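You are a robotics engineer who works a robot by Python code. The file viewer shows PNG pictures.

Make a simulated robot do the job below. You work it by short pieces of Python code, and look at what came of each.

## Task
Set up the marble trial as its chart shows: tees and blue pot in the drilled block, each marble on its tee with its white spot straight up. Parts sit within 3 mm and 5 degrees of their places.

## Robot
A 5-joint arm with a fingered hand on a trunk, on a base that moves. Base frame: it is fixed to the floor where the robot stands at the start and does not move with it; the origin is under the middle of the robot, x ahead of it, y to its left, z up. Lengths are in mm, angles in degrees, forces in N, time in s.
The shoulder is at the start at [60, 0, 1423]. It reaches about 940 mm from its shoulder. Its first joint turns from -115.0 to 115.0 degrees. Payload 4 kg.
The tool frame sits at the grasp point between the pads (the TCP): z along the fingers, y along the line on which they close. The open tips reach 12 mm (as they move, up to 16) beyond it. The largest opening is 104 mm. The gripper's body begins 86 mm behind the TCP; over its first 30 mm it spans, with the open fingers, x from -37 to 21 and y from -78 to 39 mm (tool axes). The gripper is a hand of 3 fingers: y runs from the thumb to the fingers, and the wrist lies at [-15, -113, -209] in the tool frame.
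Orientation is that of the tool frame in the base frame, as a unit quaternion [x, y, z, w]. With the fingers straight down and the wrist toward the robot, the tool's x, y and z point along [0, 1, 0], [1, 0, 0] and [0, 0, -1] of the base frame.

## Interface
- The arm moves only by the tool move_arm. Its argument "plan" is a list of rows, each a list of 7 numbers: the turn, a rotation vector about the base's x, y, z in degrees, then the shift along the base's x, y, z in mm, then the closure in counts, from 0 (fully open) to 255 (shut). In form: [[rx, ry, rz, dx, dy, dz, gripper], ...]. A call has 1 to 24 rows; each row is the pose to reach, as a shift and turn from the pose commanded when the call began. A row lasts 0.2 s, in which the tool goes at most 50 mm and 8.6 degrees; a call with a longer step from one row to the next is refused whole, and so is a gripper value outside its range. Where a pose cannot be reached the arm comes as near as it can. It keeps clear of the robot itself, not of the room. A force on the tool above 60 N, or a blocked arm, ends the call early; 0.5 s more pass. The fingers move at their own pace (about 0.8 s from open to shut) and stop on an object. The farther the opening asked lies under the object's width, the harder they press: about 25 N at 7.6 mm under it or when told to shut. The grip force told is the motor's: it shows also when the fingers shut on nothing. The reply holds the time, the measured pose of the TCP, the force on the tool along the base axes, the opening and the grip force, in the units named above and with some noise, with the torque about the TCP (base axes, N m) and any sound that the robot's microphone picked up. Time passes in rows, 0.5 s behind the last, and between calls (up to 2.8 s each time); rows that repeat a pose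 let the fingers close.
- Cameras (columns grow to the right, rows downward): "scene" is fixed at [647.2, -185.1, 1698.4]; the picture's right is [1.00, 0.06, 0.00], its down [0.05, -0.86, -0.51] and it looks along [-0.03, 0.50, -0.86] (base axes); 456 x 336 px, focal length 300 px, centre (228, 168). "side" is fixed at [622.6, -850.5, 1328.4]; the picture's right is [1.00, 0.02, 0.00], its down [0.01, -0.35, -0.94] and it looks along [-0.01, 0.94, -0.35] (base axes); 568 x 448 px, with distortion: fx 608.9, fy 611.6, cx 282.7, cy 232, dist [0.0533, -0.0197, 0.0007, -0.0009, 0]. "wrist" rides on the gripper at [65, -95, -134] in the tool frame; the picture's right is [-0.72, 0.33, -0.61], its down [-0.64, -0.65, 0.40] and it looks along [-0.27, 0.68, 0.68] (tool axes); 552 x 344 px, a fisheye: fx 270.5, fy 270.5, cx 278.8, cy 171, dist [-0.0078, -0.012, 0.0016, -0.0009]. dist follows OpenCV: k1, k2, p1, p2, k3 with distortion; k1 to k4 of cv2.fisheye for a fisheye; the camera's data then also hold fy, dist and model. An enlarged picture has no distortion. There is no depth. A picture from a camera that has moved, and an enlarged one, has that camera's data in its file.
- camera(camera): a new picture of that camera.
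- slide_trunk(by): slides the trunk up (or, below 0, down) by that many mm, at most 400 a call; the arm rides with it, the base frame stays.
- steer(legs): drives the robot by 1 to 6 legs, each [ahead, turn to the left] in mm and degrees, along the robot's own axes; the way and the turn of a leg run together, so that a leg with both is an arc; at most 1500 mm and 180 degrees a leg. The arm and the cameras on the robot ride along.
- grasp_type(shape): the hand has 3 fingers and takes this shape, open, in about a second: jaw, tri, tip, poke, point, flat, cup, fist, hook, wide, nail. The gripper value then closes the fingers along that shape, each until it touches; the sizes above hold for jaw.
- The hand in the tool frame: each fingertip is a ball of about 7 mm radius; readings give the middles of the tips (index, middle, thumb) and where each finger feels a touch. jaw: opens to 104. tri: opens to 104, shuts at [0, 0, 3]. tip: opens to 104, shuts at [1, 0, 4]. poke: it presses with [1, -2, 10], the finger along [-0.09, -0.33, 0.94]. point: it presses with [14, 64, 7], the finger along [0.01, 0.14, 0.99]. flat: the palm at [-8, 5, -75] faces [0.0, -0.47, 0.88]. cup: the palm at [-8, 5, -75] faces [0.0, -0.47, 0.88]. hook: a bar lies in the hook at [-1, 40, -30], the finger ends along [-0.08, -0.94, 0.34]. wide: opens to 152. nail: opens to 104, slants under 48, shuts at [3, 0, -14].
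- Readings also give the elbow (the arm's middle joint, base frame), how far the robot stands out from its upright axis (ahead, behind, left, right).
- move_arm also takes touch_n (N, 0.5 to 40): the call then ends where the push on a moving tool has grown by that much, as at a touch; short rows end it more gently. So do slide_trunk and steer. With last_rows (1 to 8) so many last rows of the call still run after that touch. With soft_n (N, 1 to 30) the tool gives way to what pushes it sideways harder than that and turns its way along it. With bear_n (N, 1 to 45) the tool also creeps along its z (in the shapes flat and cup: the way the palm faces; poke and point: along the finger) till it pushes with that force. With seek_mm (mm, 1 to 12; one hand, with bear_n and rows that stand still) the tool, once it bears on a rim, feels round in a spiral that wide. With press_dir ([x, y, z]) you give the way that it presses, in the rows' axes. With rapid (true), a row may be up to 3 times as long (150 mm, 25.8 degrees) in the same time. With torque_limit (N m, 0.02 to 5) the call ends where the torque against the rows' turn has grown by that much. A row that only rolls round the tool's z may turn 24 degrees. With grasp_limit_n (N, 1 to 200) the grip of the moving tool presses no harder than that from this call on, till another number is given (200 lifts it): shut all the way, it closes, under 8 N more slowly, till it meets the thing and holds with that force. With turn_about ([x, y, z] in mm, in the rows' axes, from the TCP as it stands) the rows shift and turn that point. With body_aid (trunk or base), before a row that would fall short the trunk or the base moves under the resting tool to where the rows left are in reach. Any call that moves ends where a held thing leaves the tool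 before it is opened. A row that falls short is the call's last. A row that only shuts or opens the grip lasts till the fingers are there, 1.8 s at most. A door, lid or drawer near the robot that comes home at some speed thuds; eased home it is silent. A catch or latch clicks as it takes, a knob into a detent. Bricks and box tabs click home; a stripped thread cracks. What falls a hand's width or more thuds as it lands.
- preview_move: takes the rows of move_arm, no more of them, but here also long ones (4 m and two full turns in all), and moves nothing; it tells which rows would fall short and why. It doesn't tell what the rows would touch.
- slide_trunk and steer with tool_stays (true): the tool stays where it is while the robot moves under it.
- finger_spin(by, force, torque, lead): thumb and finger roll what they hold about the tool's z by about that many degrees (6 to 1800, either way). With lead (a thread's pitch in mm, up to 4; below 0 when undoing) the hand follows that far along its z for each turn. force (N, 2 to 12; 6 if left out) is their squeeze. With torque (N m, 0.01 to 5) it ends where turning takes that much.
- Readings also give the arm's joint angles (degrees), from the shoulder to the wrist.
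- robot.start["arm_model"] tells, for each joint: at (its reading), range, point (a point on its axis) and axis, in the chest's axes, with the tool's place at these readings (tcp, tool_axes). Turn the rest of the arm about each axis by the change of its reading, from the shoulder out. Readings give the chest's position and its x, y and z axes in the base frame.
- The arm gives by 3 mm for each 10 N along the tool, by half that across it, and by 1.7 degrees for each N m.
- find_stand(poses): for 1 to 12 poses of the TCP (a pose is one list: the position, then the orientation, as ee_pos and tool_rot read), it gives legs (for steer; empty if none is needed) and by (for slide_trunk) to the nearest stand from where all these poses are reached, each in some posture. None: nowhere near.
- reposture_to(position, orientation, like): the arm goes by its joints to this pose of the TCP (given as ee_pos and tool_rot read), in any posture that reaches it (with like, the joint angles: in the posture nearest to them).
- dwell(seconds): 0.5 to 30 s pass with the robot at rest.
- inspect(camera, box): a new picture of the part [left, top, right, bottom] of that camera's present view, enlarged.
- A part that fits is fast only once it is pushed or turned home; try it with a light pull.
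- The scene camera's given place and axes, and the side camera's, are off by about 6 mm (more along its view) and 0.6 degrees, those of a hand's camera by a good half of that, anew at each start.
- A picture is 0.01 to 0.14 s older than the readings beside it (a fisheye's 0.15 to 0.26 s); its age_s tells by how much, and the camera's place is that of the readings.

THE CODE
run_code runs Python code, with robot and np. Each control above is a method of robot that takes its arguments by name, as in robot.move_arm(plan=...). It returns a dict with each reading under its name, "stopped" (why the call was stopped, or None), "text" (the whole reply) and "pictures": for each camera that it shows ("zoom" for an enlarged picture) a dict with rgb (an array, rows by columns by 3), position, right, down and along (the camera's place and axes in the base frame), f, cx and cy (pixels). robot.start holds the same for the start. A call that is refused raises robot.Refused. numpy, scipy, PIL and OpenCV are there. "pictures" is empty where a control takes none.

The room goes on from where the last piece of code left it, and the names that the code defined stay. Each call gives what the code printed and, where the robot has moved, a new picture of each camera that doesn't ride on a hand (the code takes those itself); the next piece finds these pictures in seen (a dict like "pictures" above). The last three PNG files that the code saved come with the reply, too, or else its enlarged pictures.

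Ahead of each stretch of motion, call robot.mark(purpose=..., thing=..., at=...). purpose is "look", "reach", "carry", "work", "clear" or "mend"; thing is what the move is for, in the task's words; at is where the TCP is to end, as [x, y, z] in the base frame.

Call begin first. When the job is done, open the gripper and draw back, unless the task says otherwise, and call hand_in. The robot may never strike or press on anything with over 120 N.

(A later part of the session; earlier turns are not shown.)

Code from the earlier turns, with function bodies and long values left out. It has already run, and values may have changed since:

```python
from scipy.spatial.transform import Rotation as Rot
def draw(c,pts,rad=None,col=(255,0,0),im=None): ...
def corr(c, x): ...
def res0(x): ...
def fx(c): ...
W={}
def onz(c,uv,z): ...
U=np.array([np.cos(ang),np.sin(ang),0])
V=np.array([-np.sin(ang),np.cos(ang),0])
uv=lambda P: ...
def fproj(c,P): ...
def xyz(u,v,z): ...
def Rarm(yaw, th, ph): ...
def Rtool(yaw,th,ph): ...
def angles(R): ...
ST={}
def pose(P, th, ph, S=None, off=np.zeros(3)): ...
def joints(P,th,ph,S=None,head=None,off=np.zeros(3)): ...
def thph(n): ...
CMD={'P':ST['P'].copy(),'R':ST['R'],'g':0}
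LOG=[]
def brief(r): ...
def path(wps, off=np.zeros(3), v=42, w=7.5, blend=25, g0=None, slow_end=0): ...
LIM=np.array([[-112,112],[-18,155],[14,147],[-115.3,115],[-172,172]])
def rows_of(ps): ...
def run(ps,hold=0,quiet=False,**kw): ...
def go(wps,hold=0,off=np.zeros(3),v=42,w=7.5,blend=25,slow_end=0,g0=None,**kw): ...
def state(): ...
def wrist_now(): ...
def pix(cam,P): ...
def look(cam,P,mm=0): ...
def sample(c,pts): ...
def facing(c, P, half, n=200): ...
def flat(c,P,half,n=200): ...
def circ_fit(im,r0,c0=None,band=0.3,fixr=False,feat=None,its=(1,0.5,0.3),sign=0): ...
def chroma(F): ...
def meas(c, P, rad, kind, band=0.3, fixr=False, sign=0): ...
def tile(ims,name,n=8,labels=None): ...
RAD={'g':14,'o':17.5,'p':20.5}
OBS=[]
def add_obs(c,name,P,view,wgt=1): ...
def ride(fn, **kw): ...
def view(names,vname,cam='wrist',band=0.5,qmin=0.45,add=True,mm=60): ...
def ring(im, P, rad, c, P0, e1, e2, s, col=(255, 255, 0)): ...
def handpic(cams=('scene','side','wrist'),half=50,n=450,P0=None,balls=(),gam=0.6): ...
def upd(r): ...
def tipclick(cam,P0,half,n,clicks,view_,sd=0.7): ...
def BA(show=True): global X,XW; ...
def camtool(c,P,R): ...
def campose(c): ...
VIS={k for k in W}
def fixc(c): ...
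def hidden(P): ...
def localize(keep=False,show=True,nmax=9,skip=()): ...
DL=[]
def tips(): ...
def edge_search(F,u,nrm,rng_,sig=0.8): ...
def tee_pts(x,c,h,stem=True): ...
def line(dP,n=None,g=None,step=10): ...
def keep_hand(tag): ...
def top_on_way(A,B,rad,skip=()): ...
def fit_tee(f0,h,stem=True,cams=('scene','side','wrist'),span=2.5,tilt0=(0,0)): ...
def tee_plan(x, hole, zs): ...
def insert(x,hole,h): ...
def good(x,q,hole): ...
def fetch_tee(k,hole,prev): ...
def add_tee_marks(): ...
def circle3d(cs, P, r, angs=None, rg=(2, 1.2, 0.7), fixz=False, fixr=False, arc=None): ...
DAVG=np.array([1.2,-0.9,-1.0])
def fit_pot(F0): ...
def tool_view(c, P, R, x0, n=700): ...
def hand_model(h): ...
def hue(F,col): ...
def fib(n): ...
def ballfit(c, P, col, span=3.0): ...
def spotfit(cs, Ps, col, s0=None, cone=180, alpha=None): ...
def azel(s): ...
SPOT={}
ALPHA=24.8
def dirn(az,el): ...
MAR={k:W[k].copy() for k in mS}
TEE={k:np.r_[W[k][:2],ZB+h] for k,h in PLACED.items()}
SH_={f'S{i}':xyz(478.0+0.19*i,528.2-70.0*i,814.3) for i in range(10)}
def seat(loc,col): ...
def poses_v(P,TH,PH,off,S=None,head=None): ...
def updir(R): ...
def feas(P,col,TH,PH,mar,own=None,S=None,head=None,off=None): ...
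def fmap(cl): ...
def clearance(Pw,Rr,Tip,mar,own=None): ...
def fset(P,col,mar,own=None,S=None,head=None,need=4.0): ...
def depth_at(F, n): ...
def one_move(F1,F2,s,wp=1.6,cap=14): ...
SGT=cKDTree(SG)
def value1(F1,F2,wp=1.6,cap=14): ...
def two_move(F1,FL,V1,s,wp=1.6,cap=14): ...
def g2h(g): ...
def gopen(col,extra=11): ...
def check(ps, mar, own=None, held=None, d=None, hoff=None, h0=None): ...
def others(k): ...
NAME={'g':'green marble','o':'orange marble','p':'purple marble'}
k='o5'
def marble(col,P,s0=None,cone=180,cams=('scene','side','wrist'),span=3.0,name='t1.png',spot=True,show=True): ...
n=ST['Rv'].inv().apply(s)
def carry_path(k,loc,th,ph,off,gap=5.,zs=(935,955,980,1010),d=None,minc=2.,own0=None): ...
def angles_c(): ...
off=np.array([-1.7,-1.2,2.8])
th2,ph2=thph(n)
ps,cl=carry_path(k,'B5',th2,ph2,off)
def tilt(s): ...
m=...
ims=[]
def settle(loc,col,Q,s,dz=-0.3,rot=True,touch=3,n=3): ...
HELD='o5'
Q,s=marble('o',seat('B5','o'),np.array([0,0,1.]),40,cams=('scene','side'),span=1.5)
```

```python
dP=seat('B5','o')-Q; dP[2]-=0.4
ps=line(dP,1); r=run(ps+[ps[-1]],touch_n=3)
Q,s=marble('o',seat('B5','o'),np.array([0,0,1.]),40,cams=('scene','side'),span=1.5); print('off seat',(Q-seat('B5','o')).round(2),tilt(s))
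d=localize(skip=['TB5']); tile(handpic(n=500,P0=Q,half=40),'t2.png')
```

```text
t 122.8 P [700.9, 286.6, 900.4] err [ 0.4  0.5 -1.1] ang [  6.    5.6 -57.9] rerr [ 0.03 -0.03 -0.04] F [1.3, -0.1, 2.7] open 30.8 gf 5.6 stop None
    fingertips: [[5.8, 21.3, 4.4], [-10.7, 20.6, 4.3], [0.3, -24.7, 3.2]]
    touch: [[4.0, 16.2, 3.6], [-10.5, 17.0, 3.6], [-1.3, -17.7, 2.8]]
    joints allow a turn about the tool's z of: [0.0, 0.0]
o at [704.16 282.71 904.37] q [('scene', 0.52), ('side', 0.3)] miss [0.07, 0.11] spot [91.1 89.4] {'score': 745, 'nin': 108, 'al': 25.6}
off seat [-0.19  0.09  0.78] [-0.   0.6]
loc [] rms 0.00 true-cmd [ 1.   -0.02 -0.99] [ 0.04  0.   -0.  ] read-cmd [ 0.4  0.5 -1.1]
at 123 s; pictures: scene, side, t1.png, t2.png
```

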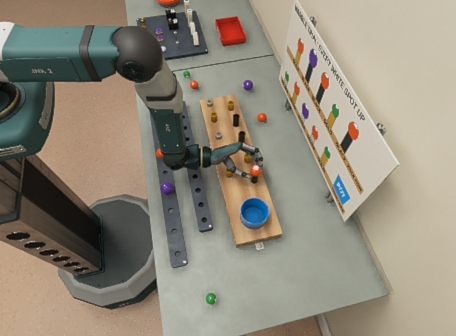

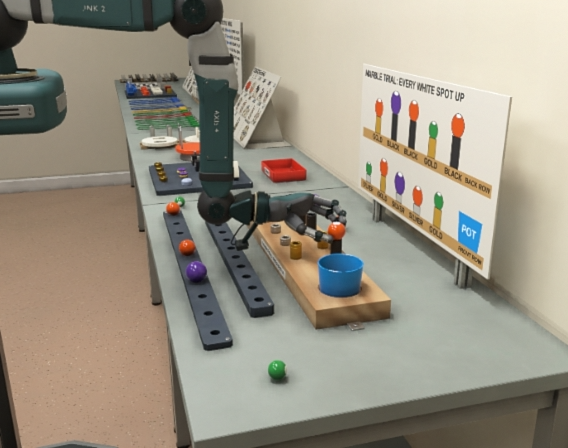

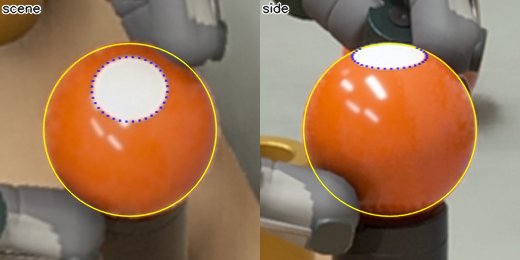

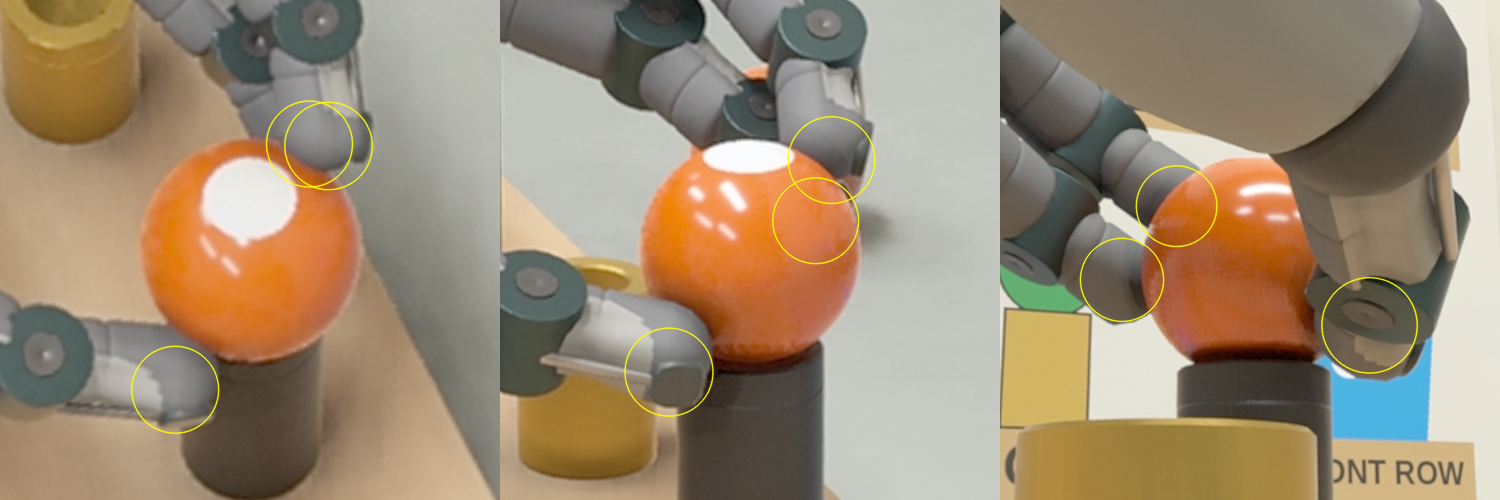

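```python
def seat(loc,col):
    r=RAD[col]
    return TEE[loc]+[0,0,np.sqrt(r*r-7.1**2)+0.6] if loc in TEE else SH_[loc]+[0,0,np.sqrt(r*r-8.2**2)]
robot.mark(purpose='clear',thing=NAME['o'],at=(CMD['P']+[0,0,30]).round(0).tolist())
r=run([(CMD['P'],CMD['R'],gopen('o'))])
d=localize(skip=['TB5'])
Q,s=marble('o',seat('B5','o'),np.array([0,0,1.]),60,cams=('scene','side'),span=1.5); print('off seat',(Q-seat('B5','o')).round(2),tilt(s))
tile(handpic(n=500,P0=Q,half=40),'t2.png')
```

```text
t 123.8 P [701.8, 286.0, 899.6] err [ 1.3 -0.1 -1.9] ang [  6.1   5.7 -57.8] rerr [ 0.08  0.12 -0.  ] F [-0.4, 0.0, 0.5] open 44.1 gf 0.0 stop None
    mean force: [-0.07, 0.08, 1.32]
    fingertips: [[5.5, 29.8, 4.4], [-11.6, 29.9, 3.8], [-0.3, -30.6, 2.9]]
    joints allow a turn about the tool's z of: [0.0, 0.0]
loc [] rms 0.00 true-cmd [ 1.1  -0.33 -1.27] [ 0.04  0.12 -0.07] read-cmd [ 1.3 -0.1 -1.9]
o at [704.49 282.35 904.48] q [('scene', 0.56), ('side', 0.34)] miss [0.12, 0.18] spot [124.2  88. ] {'score': 703, 'nin': 106, 'al': 25.6}
off seat [ 0.14 -0.27  0.02] [-1.1  1.6]
at 124 s; pictures: scene, side, t1.png, t2.png
```

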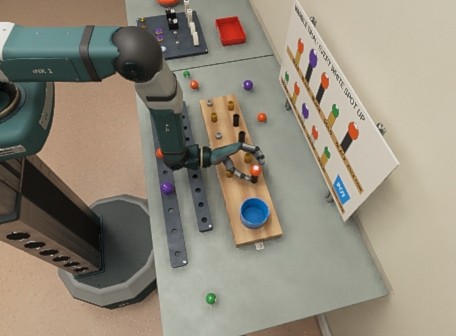

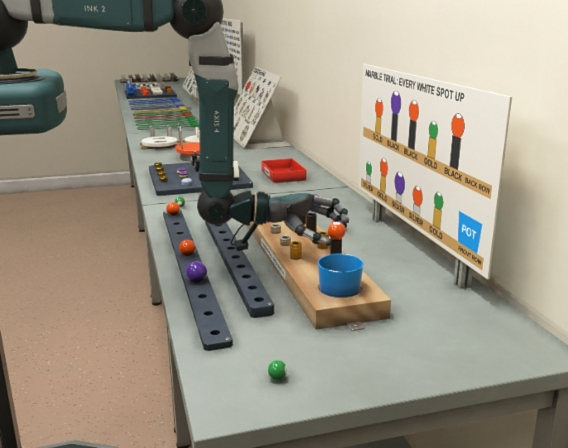

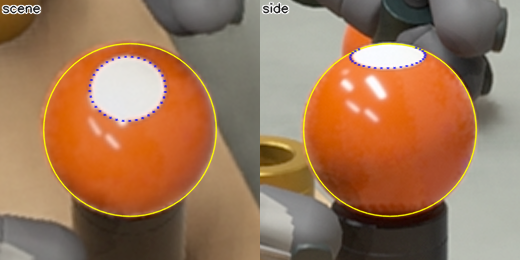

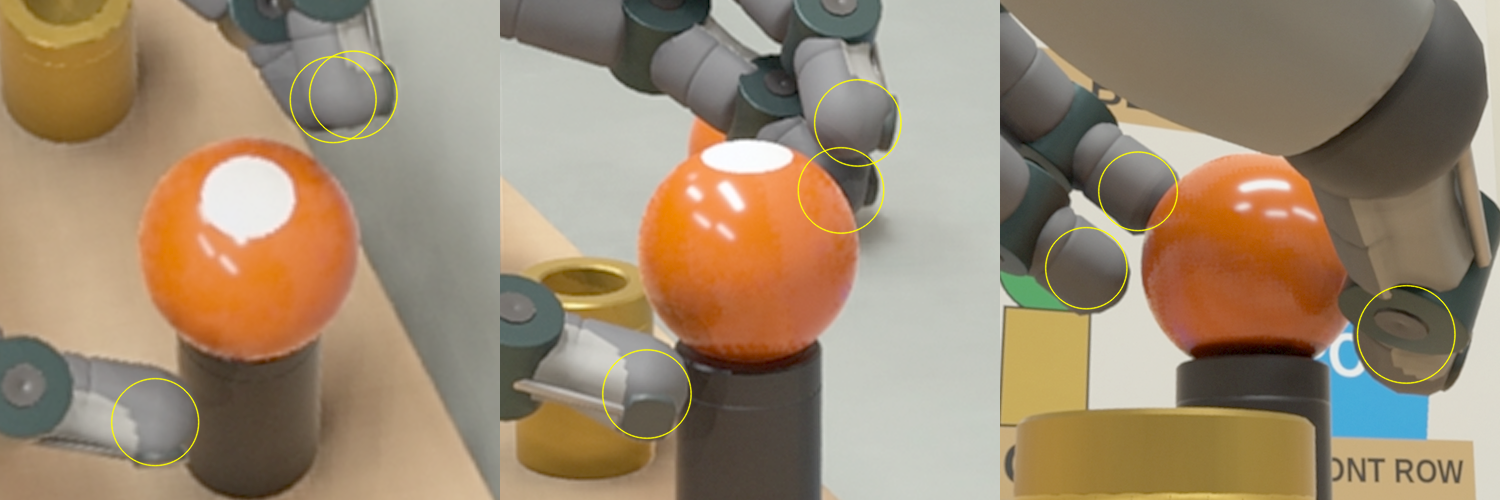

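```python
DONE={}
def placed(k,loc,Q,s,final=True):
    MAR[k]=Q.copy(); SPOT[k]=s.copy(); W[k]=Q.copy(); VIS.add(k); VIS.discard('T'+loc); AT[k]=loc
    OBS[:]=OBS
    if final: DONE[loc]=k
AT={'o1':'S0','o4':'S4','p2':'S6'}
placed('o5','B5',Q,s)
def sub(F,m):
    G={k:(v[m] if k not in('all','depall') else v) for k,v in F.items()}; return G
k='g3'; mar=others(k); F1=fset(MAR[k],'g',mar); FG={t:fset(seat(t,'g'),'g',mar,own=t) for t in('F5','B4','F1')}
for tk in ('F5','B4'):
  for L in ('F5','B4','F4','F3','S9','S8'):
    if L=='B4' and tk=='F5': continue
    FL=FG[L] if L in FG else fset(seat(L,'g'),'g',mar,own=L)
    V1=value1(FL,FG[tk])
    for flip in (0,1):
        G=sub(FL,(FL['th']>90)==bool(flip))
        if not len(G['th']): continue
        p,s2=two_move(F1,G,V1,SPOT[k]); print(tk,L,p,'then',one_move(FL,FG[tk],s2))
```

```text
F5 F5 {'score': 10.3, 'pick': (58.0, 12.0), 'place': (10.0, 60.0), 'dep': (7.1, 9.0), 'mid': [-51.9, 52.7]} then {'score': 10.1, 'pick': (61.0, -28.0), 'place': (28.5, -55.3), 'dep': (6.2, 10.4)}
F5 F5 {'score': 9.8, 'pick': (52.0, 0.0), 'place': (130.0, 156.0), 'dep': (15.1, 14.6), 'mid': [-147.7, 2.6]} then {'score': 14.0, 'pick': (10.0, 64.0), 'place': (42.2, -31.6), 'dep': (9.0, 14.1)}
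F5 F4 {'score': 10.8, 'pick': (58.0, 12.0), 'place': (7.0, 60.0), 'dep': (7.1, 7.9), 'mid': [-45.8, 55.1]} then {'score': 11.2, 'pick': (61.0, -24.0), 'place': (31.2, -51.7), 'dep': (6.9, 11.3)}
F5 F4 {'score': 9.8, 'pick': (58.0, -4.0), 'place': (130.0, 156.0), 'dep': (9.0, 14.6), 'mid': [-140.9, 9.7]} then {'score': 13.9, 'pick': (13.0, 56.0), 'place': (45.1, -33.3), 'dep': (9.8, 13.9)}
F5 F3 {'score': 9.9, 'pick': (61.0, 0.0), 'place': (10.0, 64.0), 'dep': (6.2, 7.2), 'mid': [-53.3, 42.1]} then {'score': 9.8, 'pick': (67.0, -8.0), 'place': (27.9, -54.1), 'dep': (6.1, 10.1)}
F5 F3 {'score': 9.8, 'pick': (55.0, 0.0), 'place': (130.0, 156.0), 'dep': (12.1, 14.6), 'mid': [-129.4, 5.2]} then {'score': 13.7, 'pick': (10.0, 60.0), 'place': (41.8, -31.9), 'dep': (9.0, 13.7)}
F5 S9 {'score': 4.6, 'pick': (61.0, 0.0), 'place': (16.0, 60.0), 'dep': (6.2, 3.0), 'mid': [-98.5, 41.4]} then {'score': 6.2, 'pick': (49.0, -32.0), 'place': (12.4, -70.8), 'dep': (3.9, 6.9)}
F5 S9 {'score': 2.6, 'pick': (61.0, 12.0), 'place': (130.0, 160.0), 'dep': (4.8, 7.7), 'mid': [-171.6, 6.2]} then {'score': 6.9, 'pick': (34.0, 44.0), 'place': (29.5, -59.4), 'dep': (4.4, 7.6)}
F5 S8 {'score': 4.6, 'pick': (64.0, 0.0), 'place': (19.0, 56.0), 'dep': (3.4, 3.0), 'mid': [-89.1, 43.8]} then {'score': 5.7, 'pick': (46.0, -32.0), 'place': (11.2, -67.8), 'dep': (5.6, 5.8)}
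F5 S8 {'score': 2.6, 'pick': (61.0, 12.0), 'place': (130.0, 160.0), 'dep': (4.8, 7.7), 'mid': [-164.2, 6.2]} then {'score': 6.9, 'pick': (34.0, 44.0), 'place': (29.1, -59.1), 'dep': (4.4, 8.0)}
B4 F5 {'score': 10.3, 'pick': (58.0, 12.0), 'place': (10.0, 60.0), 'dep': (7.1, 9.0), 'mid': [-51.9, 52.7]} then {'score': 10.1, 'pick': (61.0, -28.0), 'place': (28.5, -55.3), 'dep': (6.2, 10.4)}
B4 F5 {'score': 9.8, 'pick': (52.0, 0.0), 'place': (130.0, 156.0), 'dep': (15.1, 14.6), 'mid': [-147.7, 2.6]} then {'score': 14.0, 'pick': (10.0, 64.0), 'place': (42.2, -31.6), 'dep': (9.0, 14.1)}
B4 B4 {'score': 5.8, 'pick': (58.0, -16.0), 'place': (22.0, 36.0), 'dep': (6.3, 3.7), 'mid': [-44.4, 39.3]} then {'score': 5.9, 'pick': (61.0, -32.0), 'place': (15.4, -62.7), 'dep': (4.8, 6.0)}
B4 B4 {'score': 1.5, 'pick': (61.0, 16.0), 'place': (115.0, 152.0), 'dep': (3.5, 3.4), 'mid': [-122.2, -7.1]} then {'score': 5.4, 'pick': (22.0, 36.0), 'place': (18.4, -70.0), 'dep': (3.7, 5.6)}
B4 F4 {'score': 10.8, 'pick': (58.0, 12.0), 'place': (7.0, 60.0), 'dep': (7.1, 7.9), 'mid': [-45.8, 55.1]} then {'score': 11.2, 'pick': (61.0, -24.0), 'place': (31.2, -51.7), 'dep': (6.9, 11.3)}
B4 F4 {'score': 9.8, 'pick': (58.0, -4.0), 'place': (130.0, 156.0), 'dep': (9.0, 14.6), 'mid': [-140.9, 9.7]} then {'score': 13.9, 'pick': (13.0, 56.0), 'place': (45.1, -33.3), 'dep': (9.8, 13.9)}
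B4 F3 {'score': 9.9, 'pick': (61.0, 0.0), 'place': (10.0, 64.0), 'dep': (6.2, 7.2), 'mid': [-53.3, 42.1]} then {'score': 9.8, 'pick': (67.0, -8.0), 'place': (27.9, -54.1), 'dep': (6.1, 10.1)}
B4 F3 {'score': 9.8, 'pick': (55.0, 0.0), 'place': (130.0, 156.0), 'dep': (12.1, 14.6), 'mid': [-129.4, 5.2]} then {'score': 13.7, 'pick': (10.0, 60.0), 'place': (41.8, -31.9), 'dep': (9.0, 13.7)}
B4 S9 {'score': 4.6, 'pick': (61.0, 0.0), 'place': (16.0, 60.0), 'dep': (6.2, 3.0), 'mid': [-98.5, 41.4]} then {'score': 5.3, 'pick': (49.0, -32.0), 'place': (12.4, -70.8), 'dep': (3.9, 5.4)}
B4 S9 {'score': 2.6, 'pick': (61.0, 12.0), 'place': (130.0, 160.0), 'dep': (4.8, 7.7), 'mid': [-171.6, 6.2]} then {'score': 6.9, 'pick': (34.0, 44.0), 'place': (29.5, -59.4), 'dep': (4.4, 7.6)}
B4 S8 {'score': 4.6, 'pick': (64.0, 0.0), 'place': (19.0, 56.0), 'dep': (3.4, 3.0), 'mid': [-89.1, 43.8]} then {'score': 5.2, 'pick': (49.0, -28.0), 'place': (13.5, -64.0), 'dep': (3.9, 5.3)}
B4 S8 {'score': 2.6, 'pick': (61.0, 12.0), 'place': (130.0, 160.0), 'dep': (4.8, 7.7), 'mid': [-164.2, 6.2]} then {'score': 6.9, 'pick': (34.0, 44.0), 'place': (29.1, -59.1), 'dep': (4.4, 8.0)}
at 124 s; pictures: none, as the robot has not moved
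```

```python
DAVG=np.array([1.1,-0.5,-0.8]); OM=np.array([-2.0,-1.0,3.2])
def okjoints(ps): return all(p[3] is not None and np.all(p[3]>=LIM[:,0]) and np.all(p[3]<=LIM[:,1]) for p in ps)
def reach_path(k,th,ph,prev=None,zs=(0,915,940,965,990,1020),extra=11,d=None):
    d=DAVG if d is None else d
    e=angles_c(); cur=CMD['P']+CMD['R'].apply(OM); g0=CMD['g']; g=gopen(k[0],extra); tgt=MAR[k]-d
    u0=updir(CMD['R']); u1=updir(pose(tgt,th,ph,off=OM)[1]); A=cur+u0*(RAD[prev[0]]+16 if prev else 20); Bq=tgt+u1*(RAD[k[0]]+16); best=None
    for z in zs:
        z=max(z,A[2]+5,Bq[2]+5); mix=lambda t:(np.r_[A[:2]*(1-t)+Bq[:2]*t,z],e[1]*(1-t)+th*t,e[2]*(1-t)+ph*t,g0*(1-t)+g*t if g>g0 else g)
        ps=path([(A,e[1],e[2],g0),mix(0.15),mix(0.85),(Bq,th,ph,g),(tgt,th,ph,g)],off=OM,blend=22,slow_end=3,v=42,w=7.5)
        if not okjoints(ps): continue
        cl=check(ps,{j:P for j,P in MAR.items() if j not in(k,prev)},own=AT.get(k) if AT.get(prev)is None or AT.get(prev) not in TEE else AT.get(prev),d=d)
        cm=check(ps,{j:MAR[j] for j in(k,prev) if j},d=d,own='none')
        mid=min(cl[3:-4].min(),cm[3:-4].min()+3) if len(cl)>7 else 99
        if best is None or min(mid,9)>best[0]: best=(min(mid,9),ps,cl,cm,z)
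    assert best is not None,'no path'
    print('reach z',round(best[4]),best[2],'\n   marbles',best[3]); return best[1],best[0]
def at_grasp(k):
    d=localize(); Q,s=marble(k[0],MAR[k],SPOT.get(k),35 if k in SPOT else 180,span=1.5)
    rel=ST['Rv'].inv().apply(MAR[k]-ST['Pv']); print('marble in tool',rel.round(2),'wanted',OM)
    tile(handpic(n=500,P0=MAR[k],half=42),'t2.png'); return rel
k='g3'; th,ph=58,12
ps,mid=reach_path(k,th,ph,prev='o5'); assert mid>=6
robot.mark(purpose='reach',thing=NAME['g'],at=MAR[k].round(0).tolist())
r=run(ps,hold=1); rel=at_grasp(k)
```

```text
reach z 938 [14. 25. 25. 25. 25. 25. 25. 25. 25. 25. 25. 25. 25. 25. 25. 25. 25. 12.  7.] 
   marbles [ 2.  1.  7. 22. 25. 25. 25. 25. 25. 25. 25. 25. 25. 25. 25. 25. 10.  4.  4.]
t 128.0 P [598.5, -72.8, 818.4] err [ 1.4 -0.9 -2.4] ang [-35.3  58.2  12. ] rerr [ 0.1   0.12 -0.04] F [0.2, -0.1, 0.0] open 38.9 gf 0.1 stop None
    fingertips: [[6.1, 26.0, 4.1], [-10.9, 25.9, 4.2], [0.4, -28.5, 2.8]]
    joints allow a turn about the tool's z of: [0.0, 0.0]
loc ['g3'] rms 0.05 true-cmd [ 1.99 -2.52 -0.75] [ 0.02  0.01 -0.05] read-cmd [ 1.4 -0.9 -2.4]
g at [596.08 -72.54 816.61] q [('scene', 0.0), ('side', 0.54), ('wrist', 0.46)] miss [0.13, 0.01, 0.03] spot [-26.    8.2] {'score': 130, 'nin': 36, 'al': 23.1}
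marble in tool [-1.23 -3.04  3.54] wanted [-2.  -1.   3.2]
at 128 s; pictures: scene, side, t1.png, t2.png
```

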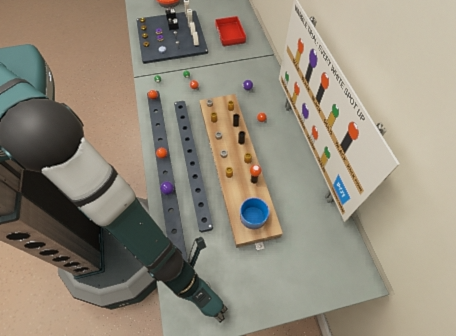

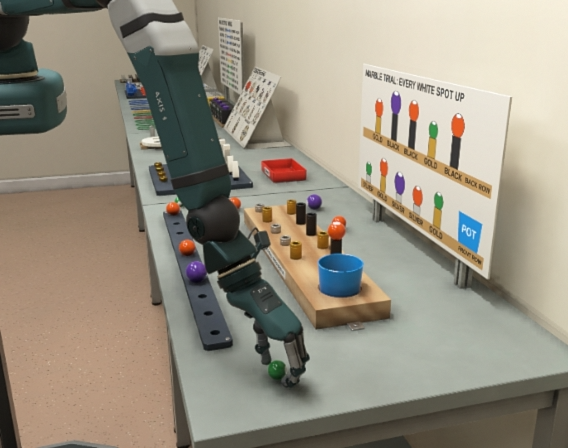

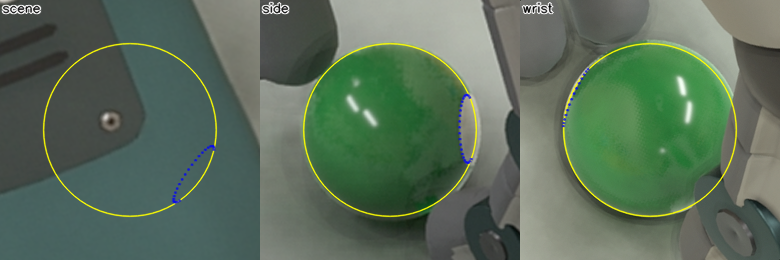

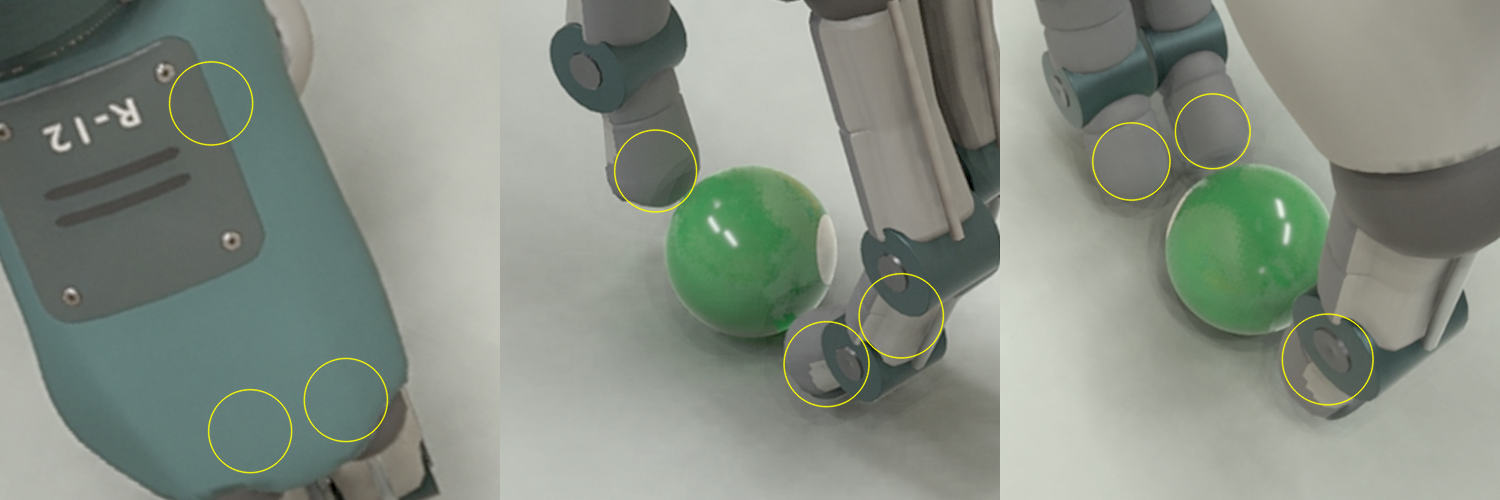

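```python
def close_on(k,rel,lim=6):
    dP=ST['Rv'].apply(rel-OM); ps=[]
    if np.linalg.norm(dP)>1.0: ps=line(dP,1)*2
    T,R=(ps[-1][0],ps[-1][1]) if ps else (CMD['P'],CMD['R'])
    r=run(ps+[(T,R,255)]*2,grasp_limit_n=lim); VIS.discard(k)
    global HELD; HELD=k
    assert r['stopped'] is None and abs(r['opening']-2*RAD[k[0]]+3)<5 and len(r.get('touch',[]))==3,'grip'
    d=localize(show=False)
    Q,s=marble(k[0],MAR[k],SPOT.get(k),35 if k in SPOT else 180,span=2)
    inf=ST['m']['inf']; ok=inf['nin']>25 and inf['score']>60
    if k in SPOT: print('turned',np.degrees(np.arccos(s@SPOT[k])).round(1) if ok else 'spot unseen')
    s=s if ok else SPOT.get(k)
    off=inhand(k[0]); print('in tool',off.round(2))
    return off,(None if s is None else ST['Rv'].inv().apply(s))
def inhand(col):
    # marble's middle in the tool frame: on the hand camera's ray, nearest to the usual place
    m=ST['m']; i=[c['cam'] for c in m['cs']].index('wrist'); C=fixc(m['cs'][i])['position']
    if m['fs'][i][1]<0.08: return OM.copy()
    c0=ST['Rv'].inv().apply(C-ST['Pv']); dd=ST['Rv'].inv().apply(m['fs'][i][0]-C); dd/=np.linalg.norm(dd)
    return c0+dd*((OM-c0)@dd)
off,n=close_on(k,rel)
mar=others(k); FL=FG['F5']; V1=value1(FL,FL)
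def best_place(FL,V1,n,e,wp=1.6,cap=14):
    s2=FL['M']@n; v=V1[SGT.query(s2)[1]]
    sc=np.minimum(np.minimum(FL['dep']*wp,cap),v)+0.05*v+0.01*FL['dep']-0.006*(np.abs(e[2]-FL['ph'])+np.abs(e[1]-FL['th']))-3*(FL['th']>90); j=sc.argmax()
    print('place',FL['th'][j],FL['ph'][j],'dep',FL['dep'][j].round(1),'v',v[j].round(1),'spot',azel(s2[j])); return FL['th'][j],FL['ph'][j],s2[j]
th2,ph2,s2=best_place(FL,V1,n,angles_c()); print(one_move(FL,FL,s2))
ps,cl=carry_path(k,'F5',th2,ph2,off,gap=4)
```

```text
t 130.0 P [598.3, -71.6, 818.9] err [ 2.1 -1.7 -1.8] ang [-35.1  58.1  12.2] rerr [ 0.15  0.02 -0.16] F [-0.3, 0.4, -0.3] open 22.8 gf 4.7 stop None
    mean force: [-0.04, -0.03, -0.02]
    fingertips: [[6.3, 17.2, 4.1], [-12.3, 17.8, 3.8], [-0.5, -21.7, 2.7]]
    touch: [[3.8, 11.7, 3.7], [-8.0, 12.9, 4.2], [-0.7, -15.1, 3.3]]
    joints allow a turn about the tool's z of: [0.0, 0.0]
g at [595.08 -69.84 815.98] q [('scene', 0.0), ('side', 0.5), ('wrist', 0.36)] miss [2.9, 0.22, 0.59] spot [-26.4  11.4] {'score': 104, 'nin': 34, 'al': 21.4}
turned 2.5
in tool [-1.63 -1.75  3.93]
place 10.0 60.0 dep 9.0 v 10.2 spot [-53.1  55.2]
{'score': 10.9, 'pick': (61.0, -24.0), 'place': (31.0, -50.8), 'dep': (6.9, 10.8)}
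carry z 935 [ 9. 25. 25. 25. 25. 25. 25. 25. 25. 25. 25. 25. 24. 11.  7.]
at 130 s; pictures: scene, side, t1.png
```

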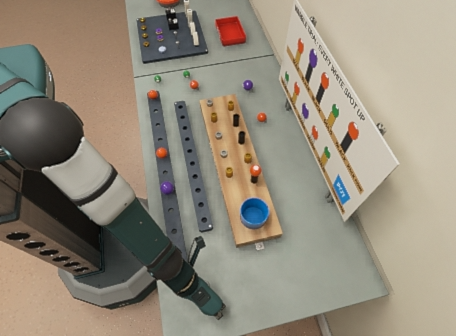

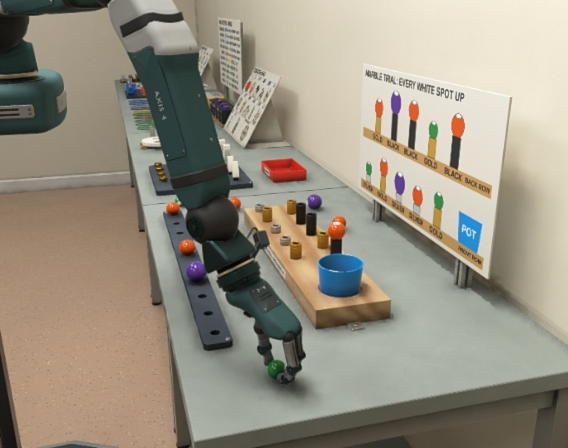

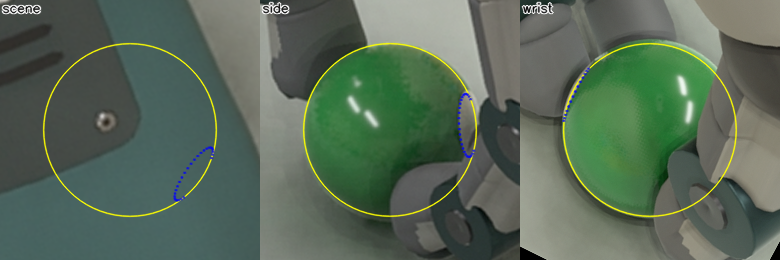

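```python
def over(k,loc,off,n,name='t1.png'):
    d=localize(skip=['T'+loc]); nl=DL[-1][5]
    s0=None if n is None else ST['Rv'].apply(n)
    Q,s=marble(k[0],ST['Pv']+ST['Rv'].apply(off),s0,40 if n is not None else 180,name=name)
    m=ST['m']; qs={c['cam']:f[1] for c,f in zip(m['cs'],m['fs'])}
    if qs.get('scene',0)>0.2 and qs.get('side',0)>0.15:
        i,j=[[c['cam'] for c in m['cs']].index(x) for x in('scene','side')]; Am=np.zeros((3,3)); bv=np.zeros(3)
        for t in(i,j):
            C=fixc(m['cs'][t])['position']; dd=m['fs'][t][0]-C; dd/=np.linalg.norm(dd); M_=np.eye(3)-np.outer(dd,dd); Am+=M_; bv+=M_@C
        Q2=np.linalg.solve(Am,bv); print('  fixed cameras alone',(Q2-Q).round(2))
        Q=Q2 if nl<3 else (Q+Q2)/2
    print('off seat',(Q-seat(loc,k[0])).round(2),'tilt',tilt(s),'expected',None if s0 is None else (azel(s0),np.degrees(np.arccos(min(1,s0@s))).round(1)),'in tool',inhand(k[0]).round(2))
    tile(handpic(n=500,P0=Q-[0,0,5],half=42),'t2.png'); return Q,s
assert cl.min()>=3
robot.mark(purpose='carry',thing=NAME['g'],at=seat('F5','g').round(0).tolist())
r=run(ps,hold=1)
Q,s=over(k,'F5',off,n)
```

```text
t 133.6 P [622.0, 296.7, 891.4] err [ 1.  -0.3 -1.5] ang [ 1.4 10.3 60.1] rerr [ 0.04  0.31 -0.06] F [-0.7, -0.1, 0.8] open 23.4 gf 4.4 stop None
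    fingertips: [[6.3, 17.2, 4.1], [-12.3, 17.8, 3.8], [-0.5, -21.7, 2.7]]
    touch: [[3.1, 11.4, 4.5], [-8.9, 13.0, 4.3], [-0.7, -15.1, 4.1]]
    joints allow a turn about the tool's z of: [0.0, 0.0]
loc ['TF4', 'TB3', 'TB4', 'o5'] rms 0.12 true-cmd [1.13 0.16 0.33] [ 0.17  0.15 -0.05] read-cmd [ 1.  -0.3 -1.5]
g at [623.29 299.28 889.41] q [('scene', 0.33), ('side', 0.0), ('wrist', 0.49)] miss [0.06, 0.45, 0.08] spot [-86.4  29.8] {'score': 337, 'nin': 0, 'al': 24.8}
off seat [-0.25  0.33  4.88] tilt [  3.1 -60. ] expected (array([-53.2,  55. ]), 34.5) in tool [-2.14 -1.73  3.66]
at 134 s; pictures: scene, side, t1.png, t2.png
```

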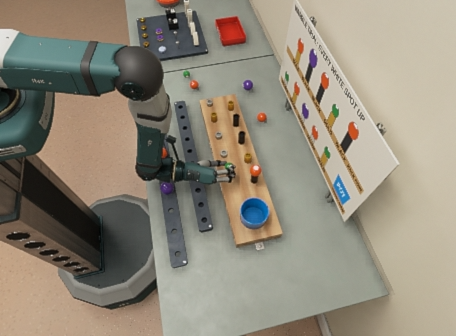

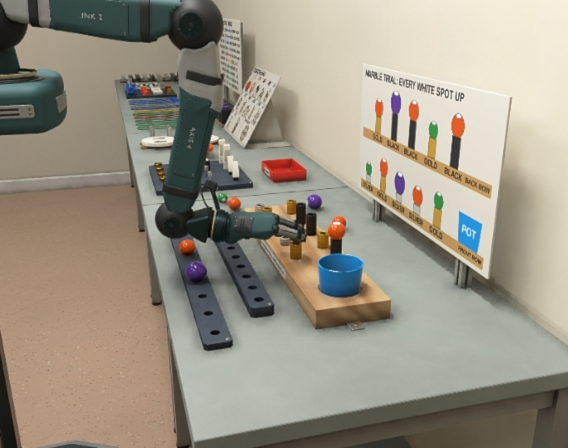

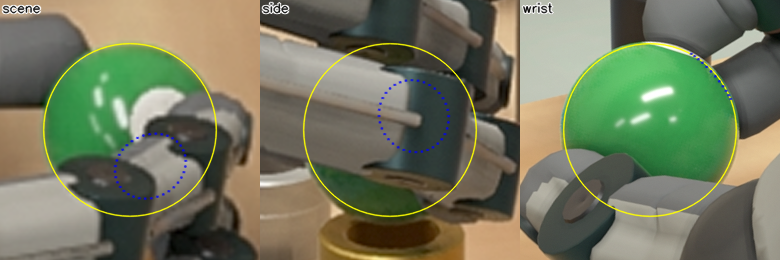

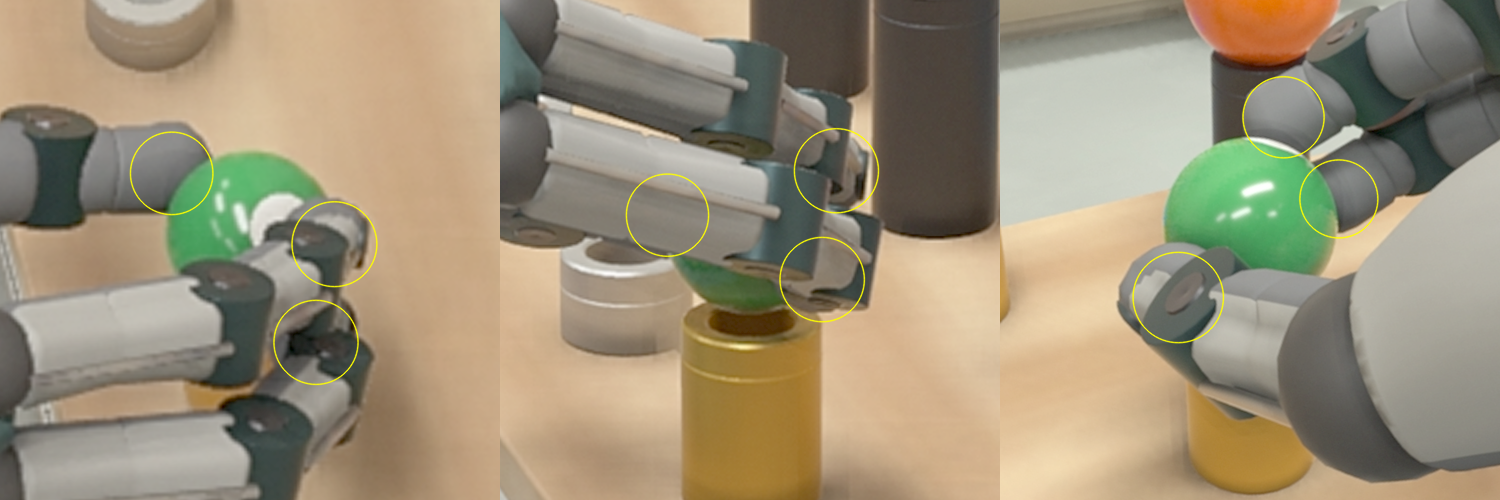

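```python
s=ST['Rv'].apply(n)
r=settle('F5','g',Q,s,dz=-0.9,rot=False,n=2)
d=localize(skip=['TF5'],show=False)
Q,s_=marble('g',seat('F5','g'),s,12,span=1.5); print('off seat',(Q-seat('F5','g')).round(2))
if np.linalg.norm(Q-seat('F5','g'))<1.2:
    robot.mark(purpose='clear',thing=NAME['g'],at=CMD['P'].round(0).tolist())
    r=run([(CMD['P'],CMD['R'],gopen('g'))])
    d=localize(skip=['TF5'],show=False)
    Q,s_=marble('g',seat('F5','g'),s,15,span=1.5); print('off seat',(Q-seat('F5','g')).round(2))
    tile(handpic(n=500,P0=Q,half=42),'t2.png')
```

```text
to 10.0 60.0 [5. 2.]
t 135.1 P [622.2, 296.0, 887.7] err [ 0.9 -0.6  0.5] ang [ 1.4 10.3 60. ] rerr [-0.04  0.27 -0.08] F [-0.7, 0.9, 1.6] open 23.7 gf 6.2 stop stopped in row 3: the force on the tool changed by as much as was asked; the commanded pose now lies on the row's line, as far along as the tool got
    fingertips: [[6.6, 16.8, 3.6], [-12.3, 17.8, 3.8], [0.4, -20.0, 3.1]]
    touch: [[3.6, 12.4, 4.3], [-8.8, 13.4, 4.4], [-0.6, -15.4, 3.6]]
    joints allow a turn about the tool's z of: [0.0, 0.0]
    stopped in row 3: the force on the tool changed by as much as was asked; the commanded pose now lies on the row's line, as far along as the tool got
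g at [623.42 298.67 885.12] q [('scene', 0.38), ('side', 0.0), ('wrist', 0.5)] miss [0.18, 0.47, 0.27] spot [-56.   53.2] {'score': 350, 'nin': 41, 'al': 25.6}
off seat [-0.12 -0.28  0.59]
t 136.1 P [622.3, 296.0, 887.3] err [ 0.1  0.  -0.4] ang [ 1.4 10.3 60. ] rerr [0. 0. 0.] F [-0.1, 0.4, 0.0] open 36.6 gf 0.1 stop None
    mean force: [-0.29, 0.21, 1.32]
    fingertips: [[5.8, 25.5, 4.0], [-11.5, 26.3, 4.1], [-0.1, -27.1, 3.2]]
    joints allow a turn about the tool's z of: [0.0, 0.0]
g at [623.56 298.81 884.93] q [('scene', 0.45), ('side', 0.0), ('wrist', 0.49)] miss [0.14, 0.32, 0.25] spot [-56.4  54.2] {'score': 621, 'nin': 65, 'al': 25.9}
off seat [ 0.02 -0.14  0.4 ]
at 136 s; pictures: scene, side, t1.png, t2.png
```

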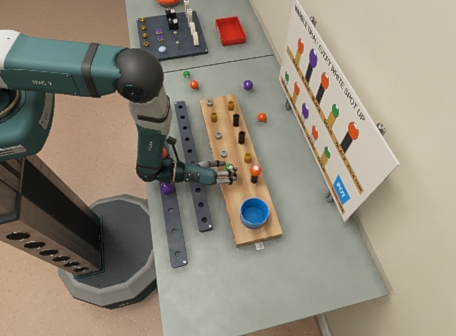

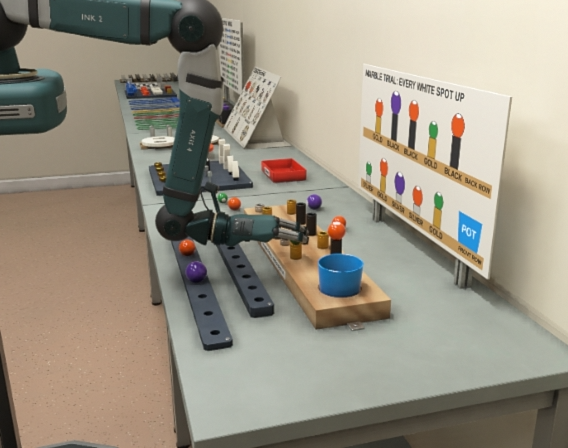

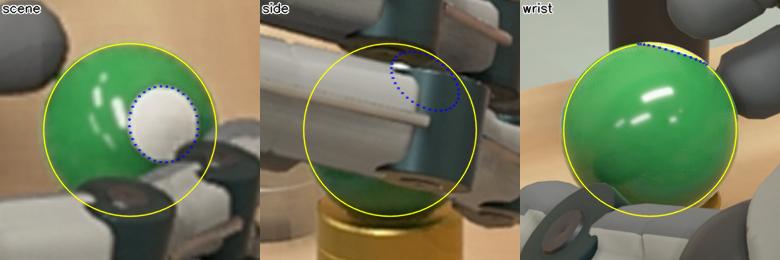

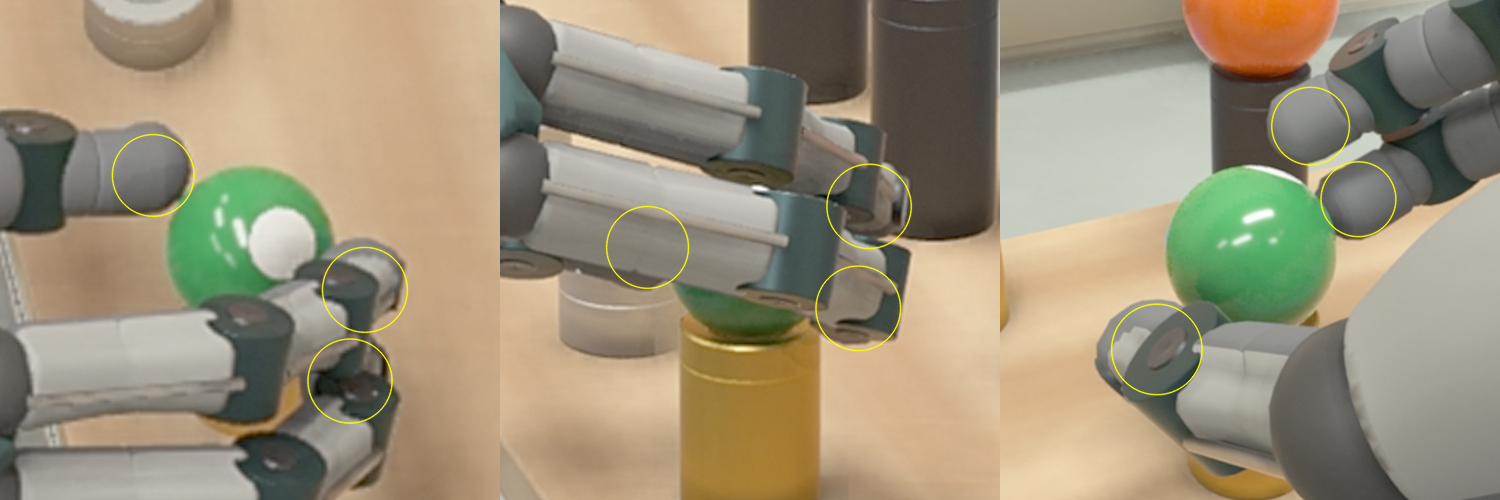

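```python
def run(ps,hold=0,quiet=False,**kw):
    import re
    for p in ps:
        if len(p)>3: assert p[3] is not None and np.all(p[3]>=LIM[:,0]) and np.all(p[3]<=LIM[:,1]),('limits',p[0],p[3])
    ps=list(ps)+[ps[-1]]*hold
    while ps:
        n=len(ps) if len(ps)<=24 else min(24,int(np.ceil(len(ps)/np.ceil(len(ps)/24))))
        part,ps=ps[:n],ps[n:]; start=(CMD['P'].copy(),CMD['R'],CMD['g'])
        r=upd(robot.move_arm(plan=rows_of(part),**kw)); LOG.append(r)
        CMD.update(P=part[-1][0].copy(),R=part[-1][1],g=part[-1][2])
        if r['stopped']:
            m=re.search(r'row (\d+)',r['stopped']); i=int(m.group(1)) if m else len(part)
            seq=[start]+[p[:3] for p in part]; A,B=seq[i-1],seq[i]; ab=B[0]-A[0]
            t=1. if ab@ab<1e-6 else float(np.clip((ST['P']-np.array([1,-.3,-1.])-A[0])@ab/(ab@ab),0,1))
            CMD.update(P=A[0]+t*ab,R=Rot.from_rotvec((B[1]*A[1].inv()).as_rotvec()*t)*A[1],g=B[2]); brief(r); return r
    if not quiet: brief(r)
    return r
def true_cmd():
    pv=robot.preview_move(plan=[[0,0,0,0,0,0,int(CMD['g'])]]); key=[x for x in pv if x.startswith('fingertips')][0]
    return (np.array(pv[key],float)-(CMD['P']+CMD['R'].apply(np.array(ST['r']['fingertips'])))).mean(0)
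CMD['P']=np.array(LOG[-2]['ee_pos'])-[0.9,-0.6,0.5]; CMD['R']=pose(CMD['P'],10,60)[1]
print('cmd check',true_cmd().round(2))
d=localize(skip=['TF5'])
placed('g3','F5',Q,s_,final=False)
def regrip_path(k,th,ph,lift=8,extra=18):
    d=ST['d']; e=angles_c(); cur=CMD['P']+CMD['R'].apply(OM); tgt=MAR[k]-(d+DAVG)/2; gw=gopen(k[0],extra); best=None
    for lf in (lift,20,35,55):
      for bend in (0,10,-10,20):
        mid=lambda t,b:(cur*(1-t)+tgt*t+[0,0,lf],e[1]*(1-t)+th*t+b,e[2]*(1-t)+ph*t,gw)
        first=[] if lf<=lift else [(cur+updir(CMD['R'])*lf*0.7,e[1],e[2],gw)]; last=[] if lf<=lift else [(tgt+updir(pose(tgt,th,ph,off=OM)[1])*lf*0.7,th,ph,gw)]
        ps=path(first+[mid(0.25,bend*0.75),mid(0.5,bend),mid(0.75,bend*0.75)]+last+[(tgt,th,ph,gopen(k[0]))],off=OM,w=6.5,slow_end=2,blend=40,g0=gw)
        if not okjoints(ps): continue
        cl=check(ps,others(k),own=AT[k],d=d); cm=check(ps,{k:MAR[k]},d=d,own=AT[k]); sc=min(cl[1:-2].min() if len(cl)>3 else 9,cm[1:-2].min()+3 if len(cm)>3 else 9,7)
        if best is None or sc>best[0]: best=(sc,ps,cl,cm,lf,bend)
      if best and best[0]>=7: break
    print('regrip lift',best[4:],best[2],'\n   own',best[3]); return best[1],best[0]
p=one_move(FL,FL,SPOT[k]); print(p)
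ps,mid=regrip_path(k,*p['pick']); assert mid>=6
robot.mark(purpose='reach',thing=NAME['g'],at=MAR[k].round(0).tolist())
r=run(ps,hold=1); rel=at_grasp(k)
```

```text
cmd check [ 0.99 -0.1  -0.29]
loc ['TF4', 'TB4', 'o5', 'o3'] rms 0.15 true-cmd [ 0.94 -0.14  0.61] [0.14 0.29 0.04] read-cmd [ 1.  -0.6  0.1]
{'score': 10.7, 'pick': (61.0, -24.0), 'place': (30.8, -53.3), 'dep': (6.9, 10.6)}
regrip lift (8, 0) [12. 14. 14. 15. 16. 16. 16. 17. 18. 18. 16. 15. 15. 15. 15. 14. 13. 12.] 
   own [4. 6. 6. 5. 5. 5. 5. 6. 6. 6. 7. 7. 7. 7. 5. 4. 4. 4.]
t 139.9 P [625.0, 302.2, 885.9] err [ 2.3  0.1 -1.6] ang [  6.4  61.2 -23.9] rerr [ 0.04  0.21 -0.08] F [0.1, -1.1, -0.1] open 38.4 gf 0.1 stop None
    fingertips: [[5.8, 25.5, 4.0], [-11.5, 26.3, 4.1], [-0.1, -27.1, 3.2]]
    joints allow a turn about the tool's z of: [0.0, 0.0]
loc ['g3', 'TF4', 'TF3', 'TB3', 'TB4'] rms 0.14 true-cmd [ 1.74 -0.32  0.33] [ 0.28  0.01 -0.63] read-cmd [ 2.3  0.1 -1.6]
g at [623.71 298.94 884.5 ] q [('scene', 0.57), ('side', 0.5), ('wrist', 0.19)] miss [0.04, 0.16, 0.85] spot [-55.9  55.4] {'score': 997, 'nin': 134, 'al': 25.4}
marble in tool [-1.63 -1.55  3.65] wanted [-2.  -1.   3.2]
at 140 s; pictures: scene, side, t1.png, t2.png
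```

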